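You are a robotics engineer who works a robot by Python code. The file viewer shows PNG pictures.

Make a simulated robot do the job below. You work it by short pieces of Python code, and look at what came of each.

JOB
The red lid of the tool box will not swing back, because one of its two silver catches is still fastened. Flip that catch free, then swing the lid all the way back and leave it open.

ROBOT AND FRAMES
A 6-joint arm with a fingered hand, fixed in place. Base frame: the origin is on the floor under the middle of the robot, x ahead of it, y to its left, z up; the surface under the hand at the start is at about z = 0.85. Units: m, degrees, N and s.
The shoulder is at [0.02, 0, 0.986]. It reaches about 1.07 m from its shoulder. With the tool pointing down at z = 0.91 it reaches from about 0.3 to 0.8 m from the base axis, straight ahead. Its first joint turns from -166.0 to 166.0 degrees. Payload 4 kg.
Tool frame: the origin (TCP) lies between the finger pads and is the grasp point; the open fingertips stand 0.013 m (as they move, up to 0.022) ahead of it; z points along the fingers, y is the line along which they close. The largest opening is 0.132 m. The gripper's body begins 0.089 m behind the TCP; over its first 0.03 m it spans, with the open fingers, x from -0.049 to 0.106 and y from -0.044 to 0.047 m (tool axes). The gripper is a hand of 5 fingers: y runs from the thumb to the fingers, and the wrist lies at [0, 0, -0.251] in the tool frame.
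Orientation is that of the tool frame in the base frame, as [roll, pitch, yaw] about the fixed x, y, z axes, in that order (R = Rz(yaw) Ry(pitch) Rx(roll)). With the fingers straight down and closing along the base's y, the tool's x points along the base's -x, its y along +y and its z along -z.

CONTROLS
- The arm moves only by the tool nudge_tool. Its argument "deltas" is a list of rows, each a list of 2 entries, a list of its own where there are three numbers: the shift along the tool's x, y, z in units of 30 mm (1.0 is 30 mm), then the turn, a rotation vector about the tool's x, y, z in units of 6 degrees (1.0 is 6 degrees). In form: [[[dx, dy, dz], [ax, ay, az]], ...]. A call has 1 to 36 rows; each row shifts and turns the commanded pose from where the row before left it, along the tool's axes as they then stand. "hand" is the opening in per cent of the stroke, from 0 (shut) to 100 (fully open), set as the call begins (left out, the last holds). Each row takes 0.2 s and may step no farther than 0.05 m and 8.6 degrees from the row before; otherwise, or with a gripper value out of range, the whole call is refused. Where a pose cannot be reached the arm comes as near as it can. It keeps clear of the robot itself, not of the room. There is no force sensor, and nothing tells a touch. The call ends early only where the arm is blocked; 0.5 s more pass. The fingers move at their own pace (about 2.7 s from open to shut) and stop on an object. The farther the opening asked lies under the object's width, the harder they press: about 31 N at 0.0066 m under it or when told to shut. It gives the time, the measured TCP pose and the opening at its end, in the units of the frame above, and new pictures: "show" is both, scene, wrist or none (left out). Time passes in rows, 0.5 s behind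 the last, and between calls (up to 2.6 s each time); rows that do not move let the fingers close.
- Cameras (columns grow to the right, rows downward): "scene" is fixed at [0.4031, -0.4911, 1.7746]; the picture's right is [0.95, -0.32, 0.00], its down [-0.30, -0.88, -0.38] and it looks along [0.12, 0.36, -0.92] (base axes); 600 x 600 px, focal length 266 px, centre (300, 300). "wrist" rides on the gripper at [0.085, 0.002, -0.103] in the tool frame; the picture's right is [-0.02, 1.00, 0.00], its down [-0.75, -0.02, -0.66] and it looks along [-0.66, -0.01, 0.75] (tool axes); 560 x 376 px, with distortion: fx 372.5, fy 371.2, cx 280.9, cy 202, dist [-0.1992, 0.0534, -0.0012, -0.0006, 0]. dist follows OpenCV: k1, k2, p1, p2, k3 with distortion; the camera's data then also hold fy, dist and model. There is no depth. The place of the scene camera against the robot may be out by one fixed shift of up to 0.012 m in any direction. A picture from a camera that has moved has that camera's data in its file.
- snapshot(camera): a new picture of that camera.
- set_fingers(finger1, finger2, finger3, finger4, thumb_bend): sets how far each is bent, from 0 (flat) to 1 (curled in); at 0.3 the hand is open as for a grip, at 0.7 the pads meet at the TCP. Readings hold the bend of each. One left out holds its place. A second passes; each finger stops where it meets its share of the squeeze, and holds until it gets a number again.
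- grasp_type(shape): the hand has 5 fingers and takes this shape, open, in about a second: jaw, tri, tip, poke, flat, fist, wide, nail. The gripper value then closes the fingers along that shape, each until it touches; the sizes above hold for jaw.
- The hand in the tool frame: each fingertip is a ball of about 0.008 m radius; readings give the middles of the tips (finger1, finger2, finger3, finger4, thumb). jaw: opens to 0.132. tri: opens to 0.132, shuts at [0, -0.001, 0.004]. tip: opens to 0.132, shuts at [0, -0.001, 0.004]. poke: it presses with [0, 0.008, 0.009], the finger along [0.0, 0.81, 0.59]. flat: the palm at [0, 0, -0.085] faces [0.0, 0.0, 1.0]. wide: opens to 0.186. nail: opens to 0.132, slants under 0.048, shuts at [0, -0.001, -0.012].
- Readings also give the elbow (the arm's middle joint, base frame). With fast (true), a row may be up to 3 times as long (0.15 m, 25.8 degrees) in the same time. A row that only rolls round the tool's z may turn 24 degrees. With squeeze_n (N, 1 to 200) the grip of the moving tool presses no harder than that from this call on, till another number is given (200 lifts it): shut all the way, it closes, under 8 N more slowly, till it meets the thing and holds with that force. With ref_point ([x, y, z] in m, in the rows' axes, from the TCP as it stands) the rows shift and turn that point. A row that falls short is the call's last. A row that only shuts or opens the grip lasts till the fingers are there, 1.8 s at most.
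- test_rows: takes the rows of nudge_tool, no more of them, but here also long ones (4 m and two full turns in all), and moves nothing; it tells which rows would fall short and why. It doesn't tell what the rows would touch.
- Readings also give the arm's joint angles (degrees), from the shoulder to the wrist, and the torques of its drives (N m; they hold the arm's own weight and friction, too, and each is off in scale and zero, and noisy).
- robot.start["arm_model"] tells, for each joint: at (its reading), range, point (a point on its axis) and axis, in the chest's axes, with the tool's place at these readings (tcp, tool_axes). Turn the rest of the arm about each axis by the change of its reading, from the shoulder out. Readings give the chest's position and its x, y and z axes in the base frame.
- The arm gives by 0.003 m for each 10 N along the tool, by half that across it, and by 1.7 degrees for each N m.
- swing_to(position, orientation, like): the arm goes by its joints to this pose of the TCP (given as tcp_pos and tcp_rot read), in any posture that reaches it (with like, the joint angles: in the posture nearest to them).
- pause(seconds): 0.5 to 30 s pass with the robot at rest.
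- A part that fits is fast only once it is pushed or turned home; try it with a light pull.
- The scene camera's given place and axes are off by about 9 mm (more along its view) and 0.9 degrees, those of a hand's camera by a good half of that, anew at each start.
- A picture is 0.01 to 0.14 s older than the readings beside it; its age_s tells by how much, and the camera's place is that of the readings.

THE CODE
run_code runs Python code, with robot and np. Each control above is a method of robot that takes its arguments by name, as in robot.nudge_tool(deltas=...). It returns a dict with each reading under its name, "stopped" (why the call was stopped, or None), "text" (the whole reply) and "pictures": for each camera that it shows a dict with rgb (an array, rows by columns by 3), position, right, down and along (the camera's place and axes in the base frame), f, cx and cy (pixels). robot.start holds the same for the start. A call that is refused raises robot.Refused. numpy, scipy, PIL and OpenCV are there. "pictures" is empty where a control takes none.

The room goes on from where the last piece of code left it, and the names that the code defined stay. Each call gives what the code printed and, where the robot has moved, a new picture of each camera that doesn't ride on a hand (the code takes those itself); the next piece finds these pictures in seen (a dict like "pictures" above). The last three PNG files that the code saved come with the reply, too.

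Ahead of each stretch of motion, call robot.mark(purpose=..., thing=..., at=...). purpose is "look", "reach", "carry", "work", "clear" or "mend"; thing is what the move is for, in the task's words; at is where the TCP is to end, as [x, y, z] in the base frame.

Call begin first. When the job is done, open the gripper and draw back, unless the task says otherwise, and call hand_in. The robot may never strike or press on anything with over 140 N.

Request:
begin()

```text
The code runs in /workdir/runs/start0.
clock: 0.0
tcp_pos: [0.3776, -0.0075, 1.3444]
tcp_rot: [-179.9, 0.1, -180.0]
width: 0.1317
shape: jaw
bend: [0.3, 0.3, 0.3, 0.3, 0.3]
fingertips: [[0.0353, 0.0739, 0.006], [0.0124, 0.0739, 0.0052], [-0.0122, 0.0745, 0.0048], [-0.0346, 0.0738, 0.0053], [0.0, -0.0759, 0.0032]]
joint angles: [1.4, -0.8, 0.0, 71.6, -0.2, 109.1, -91.1]
joint torques: [0.13, -10.22, 0.04, -8.46, 0.17, 0.04, 0.02]
elbow: [0.0528, -0.0008, 1.4402]
chest position: [0.0004, -0.0002, 0.9858]
chest axes: [[1.0, 0.0, 0.0], [0.0, 1.0, 0.0], [0.0, 0.0, 1.0]]
at 0 s; pictures: scene
```

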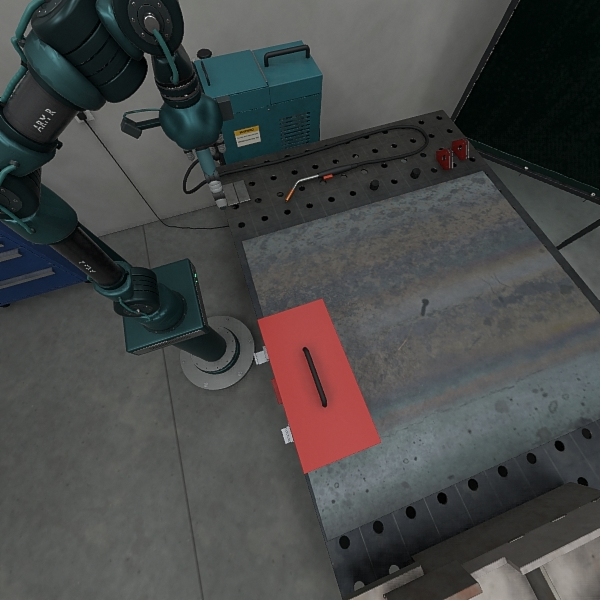

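```python
import numpy as np, cv2, json
from PIL import Image
s=robot.start
for k,v in s.items():
    if k!='pictures': print(k, v)
for k,p in s['pictures'].items():
    print(k,{a:b for a,b in p.items() if a!='rgb'})
w=robot.snapshot(camera='wrist')
print(w.keys())
for k,p in w['pictures'].items():
    print(k,{a:b for a,b in p.items() if a!='rgb'})
    Image.fromarray(p['rgb']).resize((1120,752),Image.LANCZOS).save('w0.png')
sc=s['pictures']['scene']
Image.fromarray(sc['rgb']).crop((220,280,420,500)).resize((1000,1100),Image.LANCZOS).save('s0.png')
```

```text
stopped None
text clock: 0.0
tcp_pos: [0.3776, -0.0075, 1.3444]
tcp_rot: [-179.9, 0.1, -180.0]
width: 0.1317
shape: jaw
bend: [0.3, 0.3, 0.3, 0.3, 0.3]
fingertips: [[0.0353, 0.0739, 0.006], [0.0124, 0.0739, 0.0052], [-0.0122, 0.0745, 0.0048], [-0.0346, 0.0738, 0.0053], [0.0, -0.0759, 0.0032]]
joint angles: [1.4, -0.8, 0.0, 71.6, -0.2, 109.1, -91.1]
joint torques: [0.13, -10.22, 0.04, -8.46, 0.17, 0.04, 0.02]
elbow: [0.0528, -0.0008, 1.4402]
chest position: [0.0004, -0.0002, 0.9858]
chest axes: [[1.0, 0.0, 0.0], [0.0, 1.0, 0.0], [0.0, 0.0, 1.0]]
clock 0.0
tcp_pos [0.3776, -0.0075, 1.3444]
tcp_rot [-179.9, 0.1, -180.0]
width 0.1317
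shape jaw
bend [0.3, 0.3, 0.3, 0.3, 0.3]
fingertips [[0.0353, 0.0739, 0.006], [0.0124, 0.0739, 0.0052], [-0.0122, 0.0745, 0.0048], [-0.0346, 0.0738, 0.0053], [0.0, -0.0759, 0.0032]]
joint angles [1.4, -0.8, 0.0, 71.6, -0.2, 109.1, -91.1]
joint torques [0.13, -10.22, 0.04, -8.46, 0.17, 0.04, 0.02]
elbow [0.0528, -0.0008, 1.4402]
chest position [0.0004, -0.0002, 0.9858]
chest axes [[1.0, 0.0, 0.0], [0.0, 1.0, 0.0], [0.0, 0.0, 1.0]]
arm_model {'at': [1.38, -0.8, 0.0, 71.62, -0.24, 109.09, -91.13], 'range': [[-164.0, 164.0], [-84.0, 118.0], [0.0, 0.0], [2.0, 147.0], [-84.0, 84.0], [-115.0, 115.0], [-172.0, 172.0]], 'point': [[0.02, 0.0, -0.1761], [0.02, 0.0, 0.0], [0.0181, 0.0, 0.1364], [0.054, -0.0008, 0.4552], [0.2987, -0.0067, 0.5831], [0.3781, -0.0083, 0.6107], [0.3782, -0.0084, 0.5407]], 'axis': [[0.0, 0.0, -1.0], [0.0241, 0.9997, 0.0], [0.0, 0.0, 0.0], [0.0241, 0.9997, 0.0], [0.3284, -0.0079, -0.9445], [0.0202, 0.9998, -0.0014], [0.0015, -0.0014, -1.0]], 'slides': [False, False, False, False, False, False, False], 'tcp': [0.3785, -0.0086, 0.3594], 'tool_axes': [[-1.0, 0.0004, -0.0015], [0.0004, 1.0, -0.0014], [0.0015, -0.0014, -1.0]]}
scene {'position': array([ 0.4031, -0.4911,  1.7746]), 'right': array([ 0.9463, -0.3233,  0.    ]), 'down': array([-0.2991, -0.8752, -0.3802]), 'along': array([ 0.1229,  0.3598, -0.9249]), 'f': 266.5, 'cx': 300.0, 'cy': 300.0, 'age_s': 0.102}
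wrist {'position': array([ 0.2946, -0.0066,  1.448 ]), 'right': array([ 0.0213,  0.9998, -0.0012]), 'down': array([ 0.7514, -0.0152,  0.6596]), 'along': array([ 0.6594, -0.0149, -0.7516]), 'f': 372.5, 'cx': 280.9, 'cy': 202.0, 'fy': 371.2, 'dist': array([-0.1992,  0.0534, -0.0012, -0.0006,  0.    ]), 'model': 'radial', 'age_s': 0.083}
dict_keys(['stopped', 'text', 'taken', 'pictures'])
wrist {'position': array([ 0.2946, -0.0066,  1.448 ]), 'right': array([ 0.0213,  0.9998, -0.0012]), 'down': array([ 0.7514, -0.0152,  0.6596]), 'along': array([ 0.6594, -0.0149, -0.7516]), 'f': 372.5, 'cx': 280.9, 'cy': 202.0, 'fy': 371.2, 'dist': array([-0.1992,  0.0534, -0.0012, -0.0006,  0.    ]), 'model': 'radial', 'age_s': 0.083}
at 0 s; pictures: w0.png, s0.png
```

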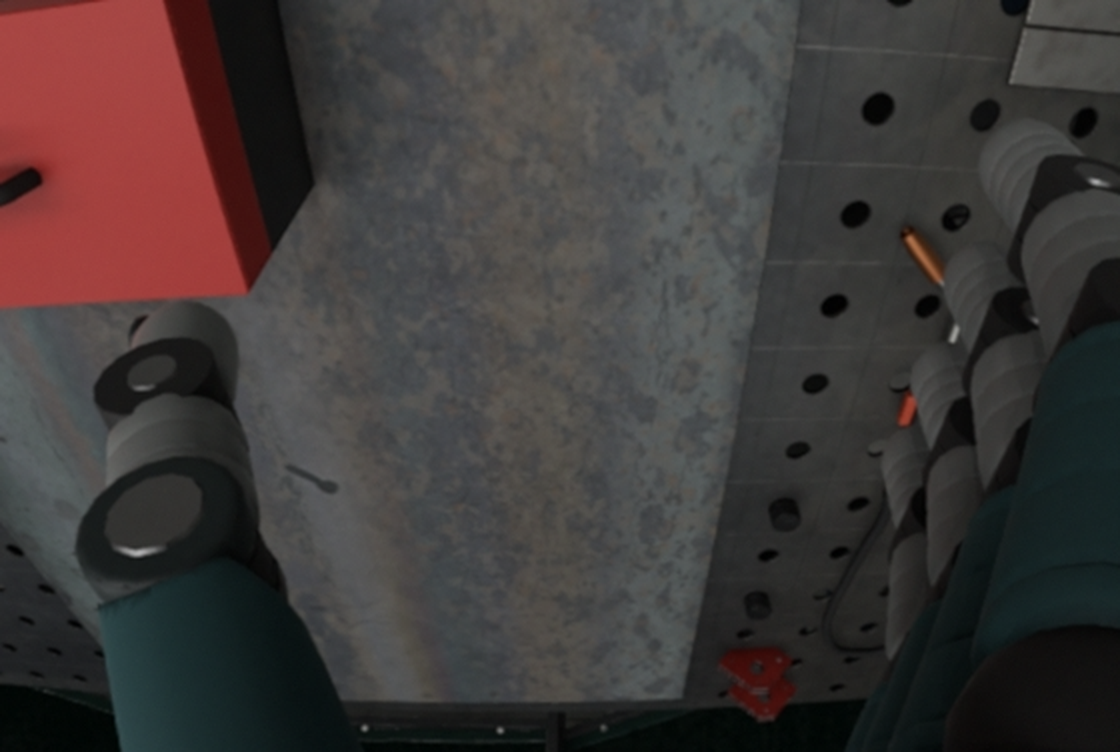

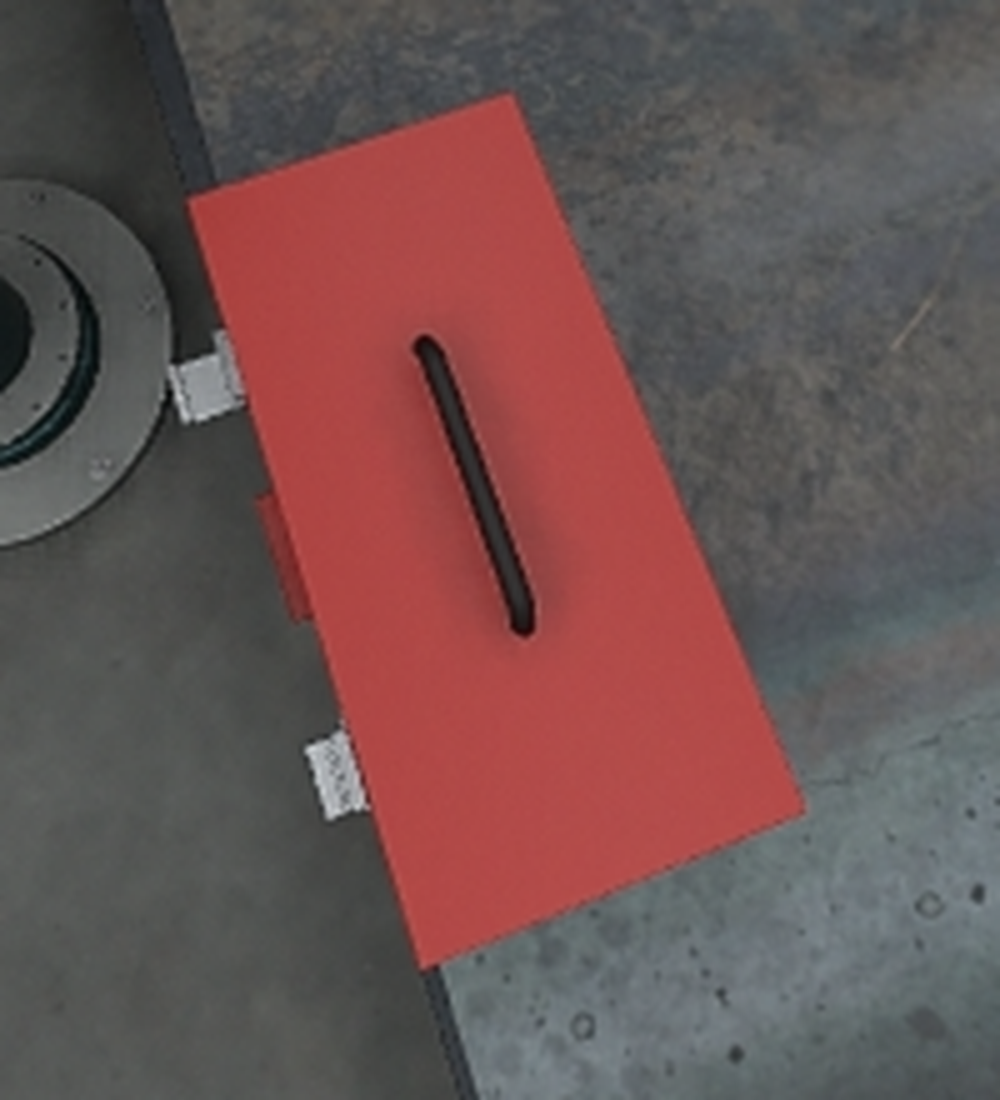

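```python
def ray(p,u,v):
    if 'dist' in p:
        K=np.array([[p['f'],0,p['cx']],[0,p['fy'],p['cy']],[0,0,1]])
        n=cv2.undistortPointsIter(np.array([[[u,v]]],float),K,np.array(p['dist']),None,None,(3,100,1e-9))[0,0]
    else: n=[(u-p['cx'])/p['f'],(v-p['cy'])/p['f']]
    d=np.array(p['along'])+n[0]*np.array(p['right'])+n[1]*np.array(p['down'])
    return np.array(p['position']),d/np.linalg.norm(d)
def onz(p,u,v,z):
    o,d=ray(p,u,v); return o+d*(z-o[2])/d[2]
def tri(*rs):
    A=np.zeros((3,3));b=np.zeros(3)
    for o,d in rs:
        M=np.eye(3)-np.outer(d,d);A+=M;b+=M@o
    x=np.linalg.solve(A,b)
    return x,[round(float(np.linalg.norm(np.cross(x-o,d))),4) for o,d in rs]
def proj(p,X):
    X=np.atleast_2d(X)-np.array(p['position'])
    c=np.stack([X@p['right'],X@p['down'],X@p['along']],1)
    x=c[:,0]/c[:,2];y=c[:,1]/c[:,2]
    if 'dist' in p:
        k1,k2,p1,p2,k3=p['dist'];r2=x*x+y*y;f=1+k1*r2+k2*r2*r2
        x,y=x*f+2*p1*x*y+p2*(r2+2*x*x),y*f+p1*(r2+2*y*y)+2*p2*x*y
        return np.stack([x*p['f']+p['cx'],y*p['fy']+p['cy']],1)
    return np.stack([x*p['f']+p['cx'],y*p['f']+p['cy']],1)
np.set_printoptions(precision=4,suppress=True)
w0=w['pictures']['wrist']
def S(x,y): return (220+x/5-.5,280+y/5-.5)
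print(tri(ray(w0,123.2,146),ray(sc,*S(513,93))))
print('handle end',tri(ray(w0,17,89),ray(sc,*S(425,345))))
for z in (0.95,0.97,0.99):
    print(z)
    for n,q in dict(FL=(189,201),BL=(513,93),BR=(806,808),FR=(422,969),h1=(425,345),h2=(523,625),c1a=(168,368),c1b=(185,425),c2a=(305,746),c2b=(329,820),tab1=(257,499),tab2=(295,622)).items():
        print(n,onz(sc,*S(*q),z))
print('bottom BL',onz(w0,156.5,92,0.85))
print('lid bottom BL',onz(w0,136,125,0.95))
Image.fromarray(sc['rgb']).crop((245,335,305,455)).resize((600,1200),Image.BICUBIC).save('s0.png')
```

```text
(array([ 0.559 , -0.2234,  1.0364]), [0.0075, 0.0075])
handle end (array([ 0.4609, -0.3479,  1.0367]), [0.0051, 0.0051])
0.95
FL [ 0.3591 -0.1909  0.95  ]
BL [ 0.5851 -0.1878  0.95  ]
BR [ 0.5869 -0.6386  0.95  ]
FR [ 0.3625 -0.6417  0.95  ]
h1 [ 0.4731 -0.3293  0.95  ]
h2 [ 0.4731 -0.5008  0.95  ]
c1a [ 0.318  -0.2914  0.95  ]
c1b [ 0.3188 -0.3283  0.95  ]
c2a [ 0.3356 -0.5203  0.95  ]
c2b [ 0.3371 -0.5594  0.95  ]
tab1 [ 0.3479 -0.3841  0.95  ]
tab2 [ 0.3493 -0.4568  0.95  ]
0.97
FL [ 0.3602 -0.1982  0.97  ]
BL [ 0.5807 -0.1951  0.97  ]
BR [ 0.5825 -0.635   0.97  ]
FR [ 0.3635 -0.638   0.97  ]
h1 [ 0.4714 -0.3332  0.97  ]
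h2 [ 0.4714 -0.5006  0.97  ]
c1a [ 0.3201 -0.2963  0.97  ]
c1b [ 0.3209 -0.3323  0.97  ]
c2a [ 0.3372 -0.5196  0.97  ]
c2b [ 0.3387 -0.5578  0.97  ]
tab1 [ 0.3493 -0.3867  0.97  ]
tab2 [ 0.3506 -0.4576  0.97  ]
0.99
FL [ 0.3613 -0.2055  0.99  ]
BL [ 0.5762 -0.2025  0.99  ]
BR [ 0.578  -0.6315  0.99  ]
FR [ 0.3644 -0.6344  0.99  ]
h1 [ 0.4698 -0.3371  0.99  ]
h2 [ 0.4697 -0.5003  0.99  ]
c1a [ 0.3222 -0.3011  0.99  ]
c1b [ 0.3229 -0.3362  0.99  ]
c2a [ 0.3388 -0.5188  0.99  ]
c2b [ 0.3403 -0.5561  0.99  ]
tab1 [ 0.3506 -0.3893  0.99  ]
tab2 [ 0.3519 -0.4584  0.99  ]
bottom BL [ 0.558  -0.2307  0.85  ]
lid bottom BL [ 0.5672 -0.2385  0.95  ]
at 0 s; pictures: s0.png
```

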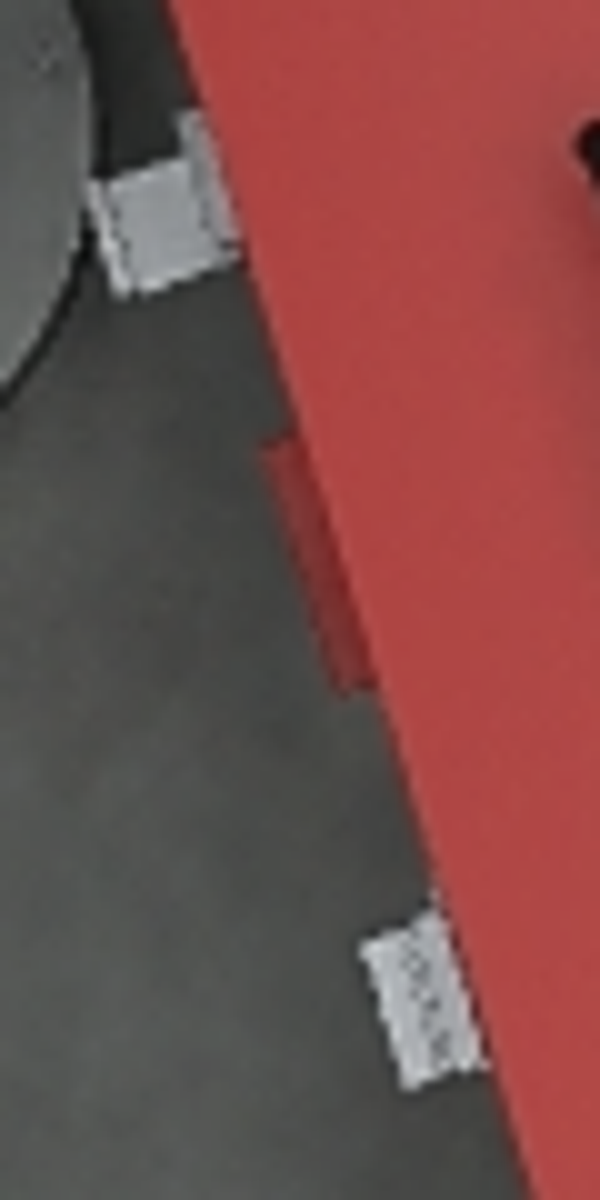

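```python
from scipy.spatial.transform import Rotation as Rot, Slerp
def Rm(rpy): return Rot.from_euler('xyz',rpy,degrees=True).as_matrix()
def rpy(R): return Rot.from_matrix(R).as_euler('xyz',degrees=True)
cur={'p':np.array(s['tcp_pos']),'R':Rm(s['tcp_rot'])}
last=s
def rows_from(poses,p=None,R=None):
    p=cur['p'] if p is None else p; R=cur['R'] if R is None else R
    rows=[]
    for q,Q in poses:
        d=R.T@(q-p)/0.03; a=np.degrees(Rot.from_matrix(R.T@Q).as_rotvec())/6
        rows.append([[float(x) for x in d],[float(x) for x in a]]); p,R=q,Q
    return rows
def line(p0,R0,p1,R1,step=0.035,ang=6,ease=True,n=None):
    p0=np.array(p0,float);p1=np.array(p1,float)
    L=np.linalg.norm(p1-p0);A=np.degrees(Rot.from_matrix(R0.T@R1).magnitude())
    if n is None: n=max(1,int(np.ceil(max(L/step,A/ang)*(1.25 if ease else 1))))
    t=np.arange(1,n+1)/n
    if ease: t=0.5*t+0.5*(3*t*t-2*t**3)
    sl=Slerp([0,1],Rot.from_matrix([R0,R1]))
    return [(p0+(p1-p0)*x,sl(min(1,x)).as_matrix()) for x in t]
def rep(r):
    print({k:r[k] for k in ('stopped','clock','tcp_pos','tcp_rot','width','shape','bend','joint angles','joint torques') if k in r})
def go(poses,**kw):
    global last
    r=robot.nudge_tool(deltas=rows_from(poses),**kw)
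    last=r
    cur['p'],cur['R']=poses[-1]
    rep(r); print('err',np.array(r['tcp_pos'])-cur['p'], np.degrees(Rot.from_matrix(Rm(r['tcp_rot'])@cur['R'].T).as_rotvec()))
    return r
AM=s['arm_model']
def fk(q):
    T=np.eye(4); pts=[]
    for i in range(7):
        ax=np.array(AM['axis'][i]); pt=np.array(AM['point'][i])
        pts.append((T@np.r_[pt,1])[:3]+[0,0,0.9858])
        if not ax.any(): continue
        Ri=Rot.from_rotvec(ax/np.linalg.norm(ax)*np.radians(q[i]-AM['at'][i])).as_matrix()
        Ti=np.eye(4);Ti[:3,:3]=Ri;Ti[:3,3]=pt-Ri@pt;T=T@Ti
    return (T@np.r_[AM['tcp'],1])[:3]+[0,0,0.9858],T[:3,:3]@np.array(AM['tool_axes']).T,pts
from scipy.optimize import least_squares
def ik(p,R,q0=None):
    q0=np.array(last['joint angles'] if q0 is None else q0,float); idx=[0,1,3,4,5,6]
    lo=np.array([AM['range'][i][0] for i in idx]);hi=np.array([AM['range'][i][1] for i in idx])
    def f(x):
        q=q0.copy();q[idx]=x;a,B,_=fk(q)
        return np.r_[(a-p)*1000,np.degrees(Rot.from_matrix(B@R.T).as_rotvec())*3]
    r=least_squares(f,np.clip(q0[idx],lo+.01,hi-.01),bounds=(lo,hi));q=q0.copy();q[idx]=r.x
    return q.round(1),round(float(np.linalg.norm(r.fun)),2)
Rd=Rm([180,0,180])
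P1=np.array([0.285,-0.46,1.13])
print(ik(P1,Rd))
path=line(cur['p'],cur['R'],P1,Rd,step=0.04)
print(len(path)); print(robot.test_rows(deltas=rows_from(path))['text'])
```

```text
(array([  60.1,   17.1,    0. ,   83.7,   -0. ,   79.2, -150.1]), 0.0)
16
every row is in reach
fingertips at the last pose, as now bent (base frame): [[0.251, -0.387, 1.125], [0.274, -0.387, 1.125], [0.298, -0.387, 1.125], [0.321, -0.387, 1.125], [0.286, -0.537, 1.127]]
at 0 s; pictures: scene
```

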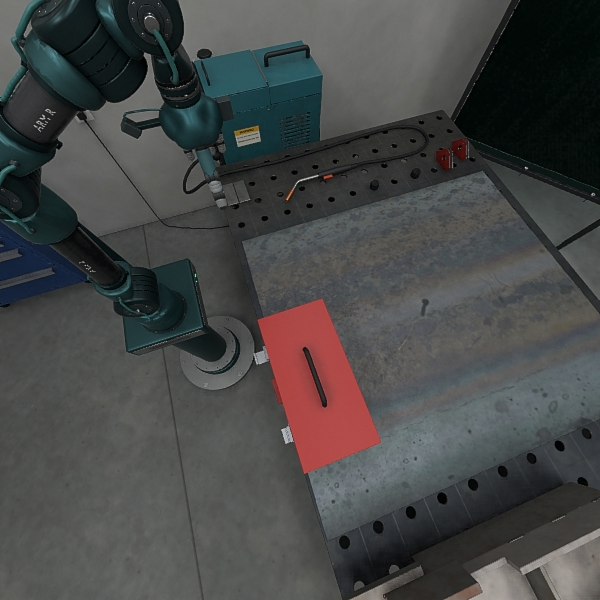

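```python
robot.mark(purpose='reach',thing='fastened silver catch',at=[float(x) for x in P1])
r=go(path,show='both')
w1=r['pictures']['wrist']
Image.fromarray(w1['rgb']).resize((1400,940),Image.LANCZOS).save('w1.png')
```

```text
{'stopped': None, 'clock': 3.8, 'tcp_pos': [0.2861, -0.4611, 1.131], 'tcp_rot': [-180.0, 0.1, -180.0], 'width': 0.1317, 'shape': 'jaw', 'bend': [0.3, 0.3, 0.3, 0.3, 0.3], 'joint angles': [60.2, 17.3, 0.0, 83.3, -0.5, 79.4, -149.7], 'joint torques': [-0.14, -20.64, -0.22, -9.23, 0.15, 0.04, 0.02]}
err [ 0.0011 -0.0011  0.001 ] [-0.  -0.1  0. ]
at 4 s; pictures: scene, w1.png
```

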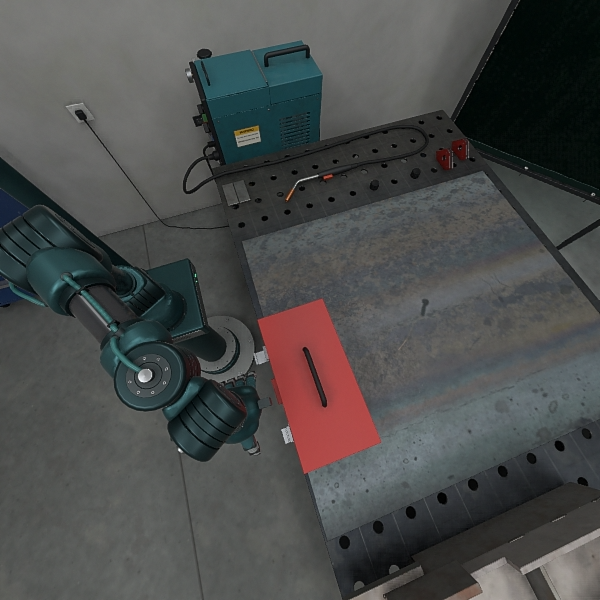

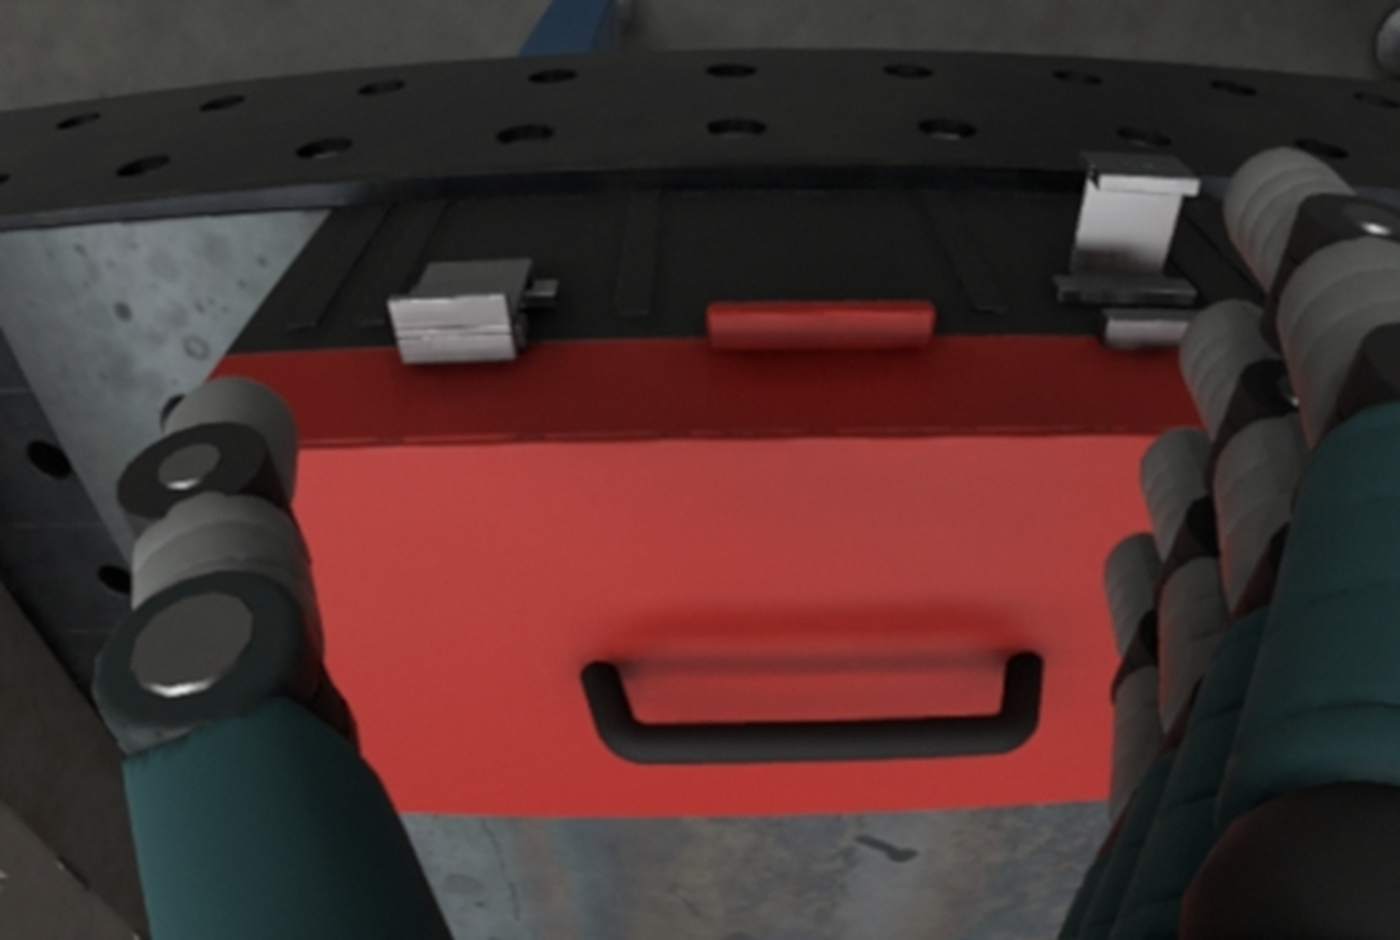

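```python
def crop(p,box,k,name):
    im=Image.fromarray(p['rgb']).crop(box); im=im.resize((im.width*k,im.height*k),Image.BICUBIC)
    a=np.array(im).astype(float)/255; a=(a**0.7*255).astype(np.uint8)
    Image.fromarray(a).save(name)
# average several still pictures to lower the grain
def avg(cam,n=6):
    ps=[robot.snapshot(camera=cam)['pictures'][cam] for i in range(n)]
    p=dict(ps[-1]); p['rgb']=np.mean([x['rgb'].astype(float) for x in ps],0).round().astype(np.uint8); return p
w1=avg('wrist'); sc1=avg('scene')
print({a:b for a,b in w1.items() if a!='rgb'})
crop(w1,(140,85,240,165),10,'a.png')
crop(w1,(405,50,505,150),10,'b.png')
crop(sc1,(245,335,305,455),10,'c.png')
```

```text
{'position': array([ 0.2009, -0.4585,  1.2333]), 'right': array([ 0.0205,  0.9998, -0.0002]), 'down': array([ 0.7511, -0.0153,  0.6601]), 'along': array([ 0.6599, -0.0136, -0.7512]), 'f': 372.5, 'cx': 280.9, 'cy': 202.0, 'fy': 371.2, 'dist': array([-0.1992,  0.0534, -0.0012, -0.0006,  0.    ]), 'model': 'radial', 'age_s': 0.085}
at 4 s; pictures: a.png, b.png, c.png
```

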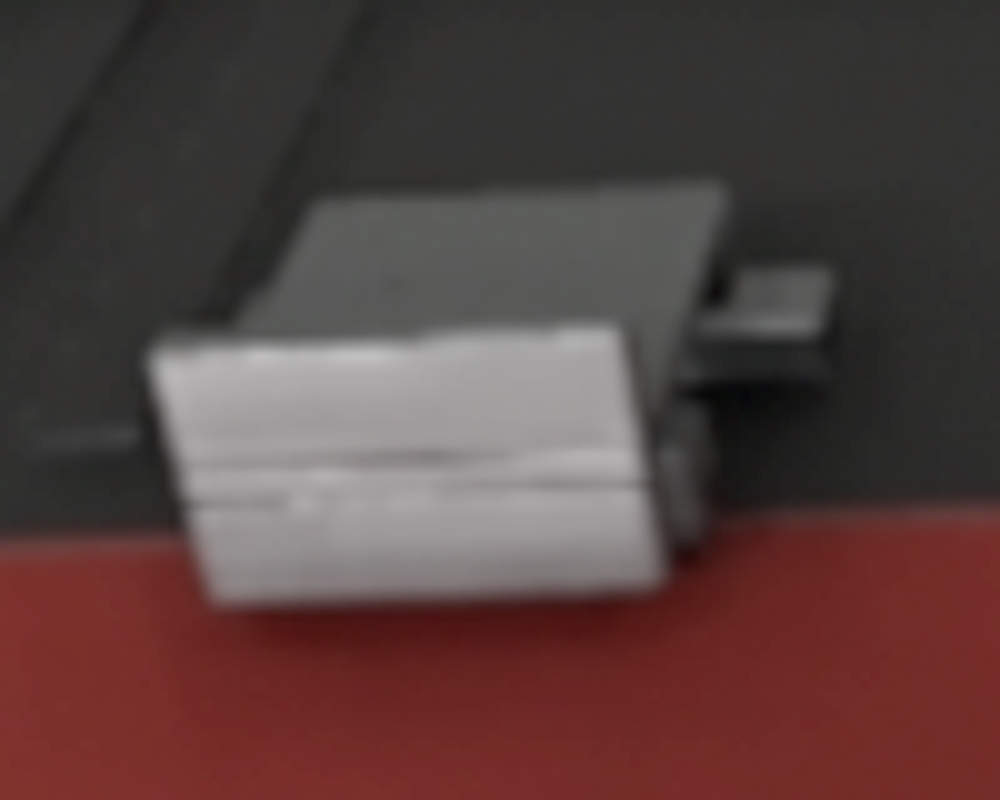

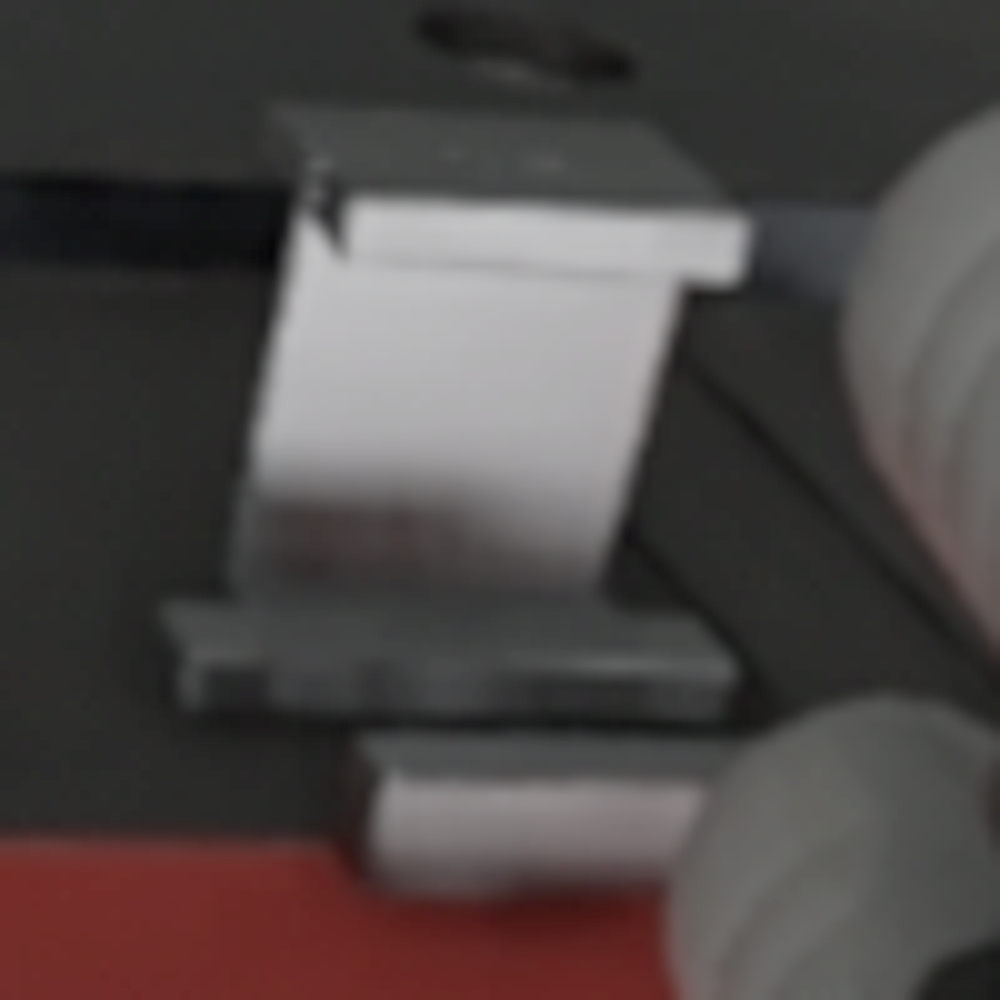

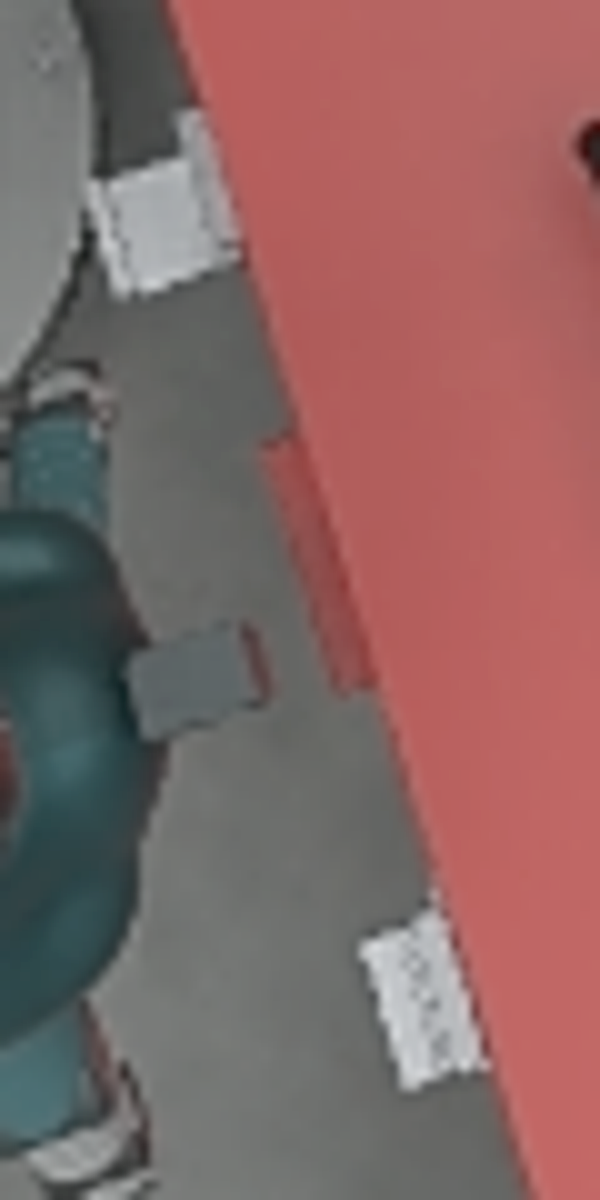

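```python
A=lambda x,y:(140+x/10-.5,85+y/10-.5)
B=lambda x,y:(405+x/10-.5,50+y/10-.5)
C=lambda x,y:(245+x/10-.5,335+y/10-.5)
W=lambda x,y:(x/2.5-.5,y/2.5-.5)
print('c2 front -y',tri(ray(w1,*A(150,348)),ray(sc1,*C(405,1092))))
print('c2 front +y',tri(ray(w1,*A(617,325)),ray(sc1,*C(358,945))))
print('c1 hook top -y',tri(ray(w1,*B(345,200)),ray(sc1,*C(115,298))))
print('c1 hook top +y',tri(ray(w1,*B(750,215)),ray(sc1,*C(85,180))))
print('keeper1 +y', onz(sc1,*C(178,115),0.99))
print('tab -y',tri(ray(w1,*W(707,315)),ray(sc1,*C(338,697))))
print('tab +y',tri(ray(w1,*W(935,313)),ray(sc1,*C(260,450))))
print('handle foot +y w0-w1',tri(ray(w0,15.5,89),ray(w1,*W(1024,662))))
for z in (1.02,1.03,1.04):
    print(z,'front edge',[onz(w1,*W(*q),z) for q in ((310,449),(700,437),(1170,434))],'back',[onz(w1,*W(*q),z) for q in ((410,812),(700,817),(1100,800))],'w0 BL',onz(w0,123.2,146,z), 'sc',[onz(sc,*S(*q),z) for q in ((189,201),(513,93),(806,808),(422,969))])
crop(w1,(60,40,310,200),5,'a.png')
crop(w1,(260,40,510,200),5,'b.png')
crop(w0,(0,0,200,170),6,'c.png')
```

```text
c2 front -y (array([ 0.3376, -0.559 ,  0.9775]), [0.0018, 0.0018])
c2 front +y (array([ 0.3366, -0.5212,  0.9783]), [0.0016, 0.0016])
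c1 hook top -y (array([ 0.3159, -0.3242,  0.9321]), [0.0005, 0.0005])
c1 hook top +y (array([ 0.3163, -0.2849,  0.93  ]), [0.0003, 0.0003])
keeper1 +y [ 0.3535 -0.2895  0.99  ]
tab -y (array([ 0.3498, -0.4593,  0.971 ]), [0.0011, 0.0011])
tab +y (array([ 0.3483, -0.3874,  0.9733]), [0.0001, 0.0001])
handle foot +y w0-w1 (array([ 0.4551, -0.3521,  1.0329]), [0.0022, 0.0022])
1.02 front edge [array([ 0.3631, -0.5798,  1.02  ]), array([ 0.3618, -0.4628,  1.02  ]), array([ 0.3623, -0.3216,  1.02  ])] back [array([ 0.5723, -0.6002,  1.02  ]), array([ 0.5739, -0.4677,  1.02  ]), array([ 0.5729, -0.2835,  1.02  ])] w0 BL [ 0.5611 -0.2337  1.02  ] sc [array([ 0.3629, -0.2164,  1.02  ]), array([ 0.5696, -0.2135,  1.02  ]), array([ 0.5713, -0.6261,  1.02  ]), array([ 0.3659, -0.6289,  1.02  ])]
1.03 front edge [array([ 0.3555, -0.5741,  1.03  ]), array([ 0.3542, -0.4626,  1.03  ]), array([ 0.3547, -0.328 ,  1.03  ])] back [array([ 0.5549, -0.5936,  1.03  ]), array([ 0.5564, -0.4673,  1.03  ]), array([ 0.5554, -0.2917,  1.03  ])] w0 BL [ 0.5549 -0.2284  1.03  ] sc [array([ 0.3634, -0.2201,  1.03  ]), array([ 0.5674, -0.2172,  1.03  ]), array([ 0.5691, -0.6243,  1.03  ]), array([ 0.3664, -0.6271,  1.03  ])]
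1.04 front edge [array([ 0.3479, -0.5684,  1.04  ]), array([ 0.3467, -0.4624,  1.04  ]), array([ 0.3471, -0.3345,  1.04  ])] back [array([ 0.5375, -0.5869,  1.04  ]), array([ 0.5389, -0.4668,  1.04  ]), array([ 0.538 , -0.2999,  1.04  ])] w0 BL [ 0.5487 -0.2231  1.04  ] sc [array([ 0.3639, -0.2237,  1.04  ]), array([ 0.5652, -0.2209,  1.04  ]), array([ 0.5669, -0.6225,  1.04  ]), array([ 0.3669, -0.6253,  1.04  ])]
at 4 s; pictures: a.png, b.png, c.png
```

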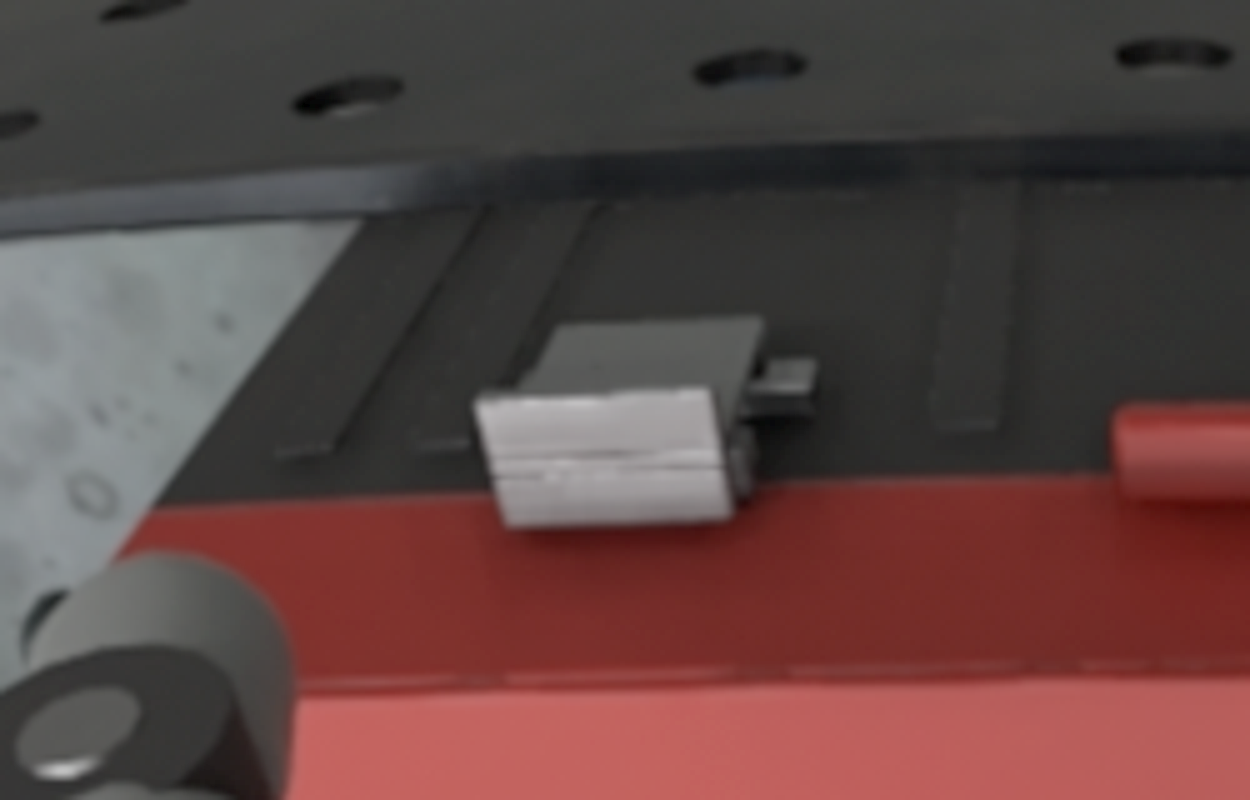

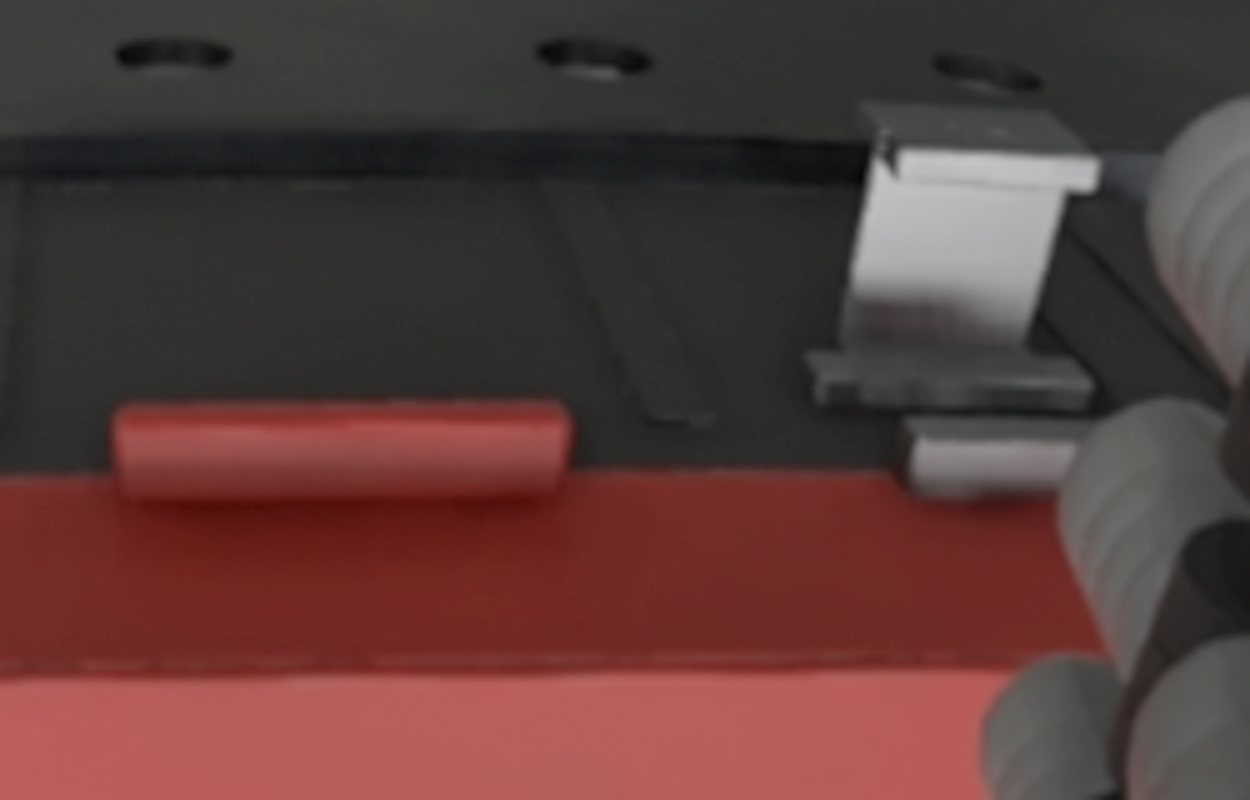

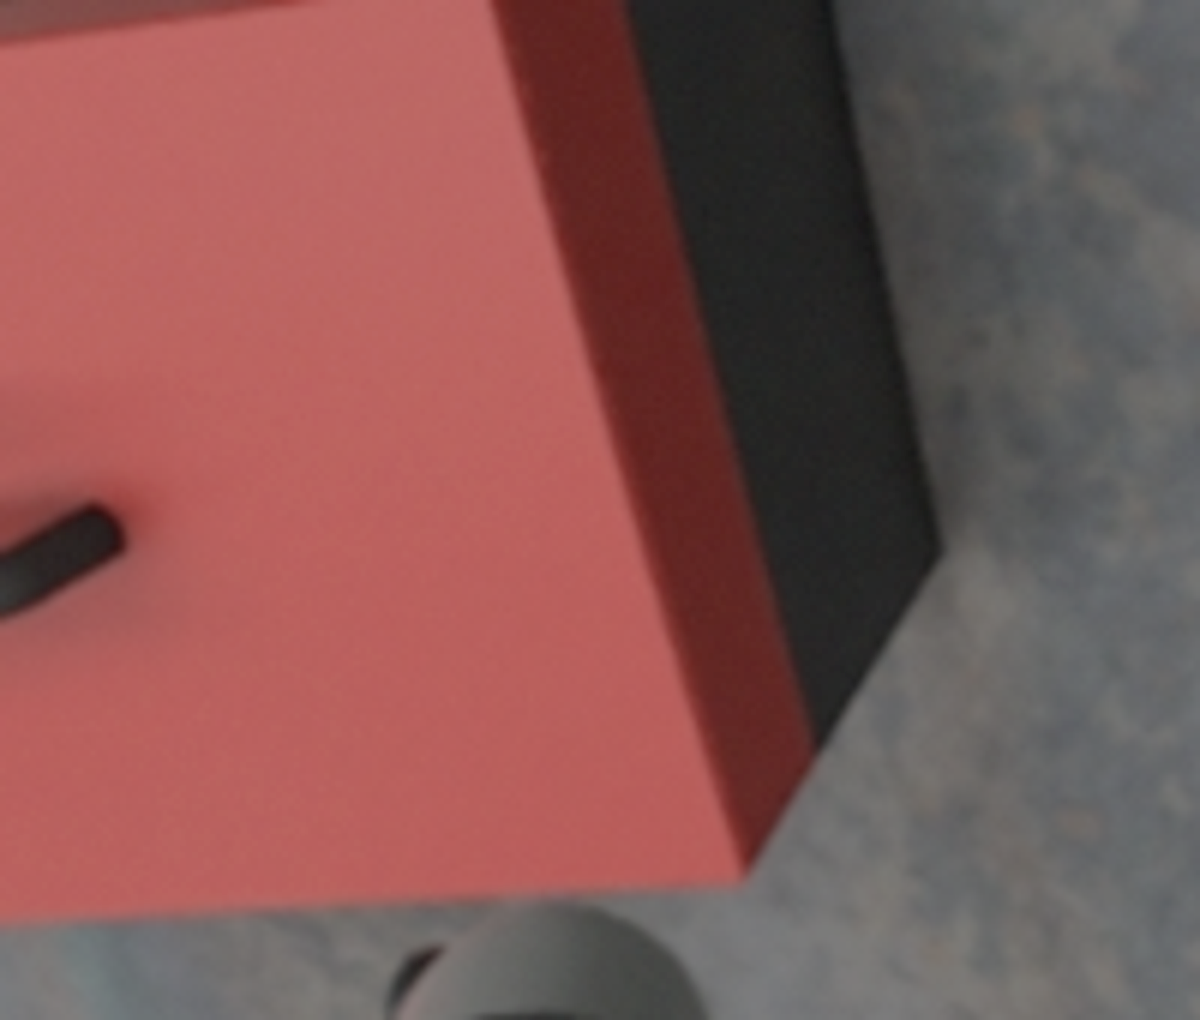

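```python
def overlay(p,pts,box,k,name,rad=None):
    im=Image.fromarray(p['rgb']).crop(box); im=im.resize((im.width*k,im.height*k),Image.BICUBIC)
    a=np.array(im).astype(float)/255; a=np.ascontiguousarray((a**0.7*255).astype(np.uint8))
    for X in pts:
        X=np.array(X,float)
        if rad:
            d=X-p['position'];d/=np.linalg.norm(d);e1=np.cross(d,[0.3,0.2,1]);e1/=np.linalg.norm(e1);e2=np.cross(d,e1)
            Y=[X+rad*(np.cos(t)*e1+np.sin(t)*e2) for t in np.linspace(0,2*np.pi,40)]
            uv=(proj(p,np.array(Y))+.5-box[:2])*k
            cv2.polylines(a,[uv.round().astype(np.int32)],True,(0,255,0),1)
        uv=(proj(p,X)[0]+.5-box[:2])*k
        cv2.circle(a,tuple(int(round(x)) for x in uv),2,(0,255,0),-1)
    Image.fromarray(a).save(name)
def tips(r): return np.array(r['tcp_pos'])+np.array(r['fingertips'])@Rm(r['tcp_rot']).T
print(last['fingertips'])
overlay(w1,tips(last),(30,120,170,260),7,'a.png',0.008)
overlay(w1,tips(last),(410,40,560,270),5,'b.png',0.008)
overlay(sc1,tips(last),(200,350,300,470),8,'c.png',0.008)
def onx(p,u,v,x):
    o,d=ray(p,u,v); return o+d*(x-o[0])/d[0]
def ony(p,u,v,y):
    o,d=ray(p,u,v); return o+d*(y-o[1])/d[1]
print('w0 front edge',onz(w0,0,7,1.03),onz(w0,45,0,1.03))
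print('lid lower edge',onx(w1,*W(620,338),0.3545), 'w0',ony(w0,136,125,-0.228))
print('body foot',onz(w1,*W(700,192),0.85),onz(w1,*W(330,210),0.85),'table edge',onz(w1,*W(700,168),0.85))
print('c2 hook back', [onx(w1,*A(*q),0.353) for q in ((213,603),(665,582))])
for z in (0.975,0.98,0.985,0.99):
    print(z,[onz(w1,*A(*q),z) for q in ((150,348),(617,325),(645,455),(650,483),(665,582),(213,603))])
```

```text
[[0.0353, 0.0739, 0.006], [0.0124, 0.0739, 0.0052], [-0.0122, 0.0745, 0.0048], [-0.0346, 0.0738, 0.0053], [0.0, -0.0759, 0.0032]]
w0 front edge [ 0.3566 -0.3309  1.03  ] [ 0.3559 -0.2714  1.03  ]
lid lower edge [ 0.3545 -0.4883  0.9762] w0 [ 0.5548 -0.228   0.9726]
body foot [ 0.3573 -0.4632  0.85  ] [ 0.3578 -0.6284  0.85  ] table edge [ 0.3464 -0.463   0.85  ]
c2 hook back [array([ 0.353 , -0.5557,  0.9899]), array([ 0.353 , -0.5196,  0.9891])]
0.975 [array([ 0.3382, -0.5616,  0.975 ]), array([ 0.3379, -0.5236,  0.975 ]), array([ 0.3497, -0.523 ,  0.975 ]), array([ 0.3523, -0.523 ,  0.975 ]), array([ 0.3618, -0.5231,  0.975 ]), array([ 0.3623, -0.5617,  0.975 ])]
0.98 [array([ 0.3355, -0.5597,  0.98  ]), array([ 0.3353, -0.5223,  0.98  ]), array([ 0.3469, -0.5218,  0.98  ]), array([ 0.3494, -0.5218,  0.98  ]), array([ 0.3586, -0.5219,  0.98  ]), array([ 0.3592, -0.5597,  0.98  ])]
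0.985 [array([ 0.3329, -0.5577,  0.985 ]), array([ 0.3326, -0.521 ,  0.985 ]), array([ 0.344 , -0.5205,  0.985 ]), array([ 0.3465, -0.5205,  0.985 ]), array([ 0.3555, -0.5206,  0.985 ]), array([ 0.3561, -0.5577,  0.985 ])]
0.99 [array([ 0.3302, -0.5557,  0.99  ]), array([ 0.33  , -0.5198,  0.99  ]), array([ 0.3411, -0.5193,  0.99  ]), array([ 0.3435, -0.5193,  0.99  ]), array([ 0.3524, -0.5194,  0.99  ]), array([ 0.3529, -0.5557,  0.99  ])]
at 4 s; pictures: a.png, b.png, c.png
```

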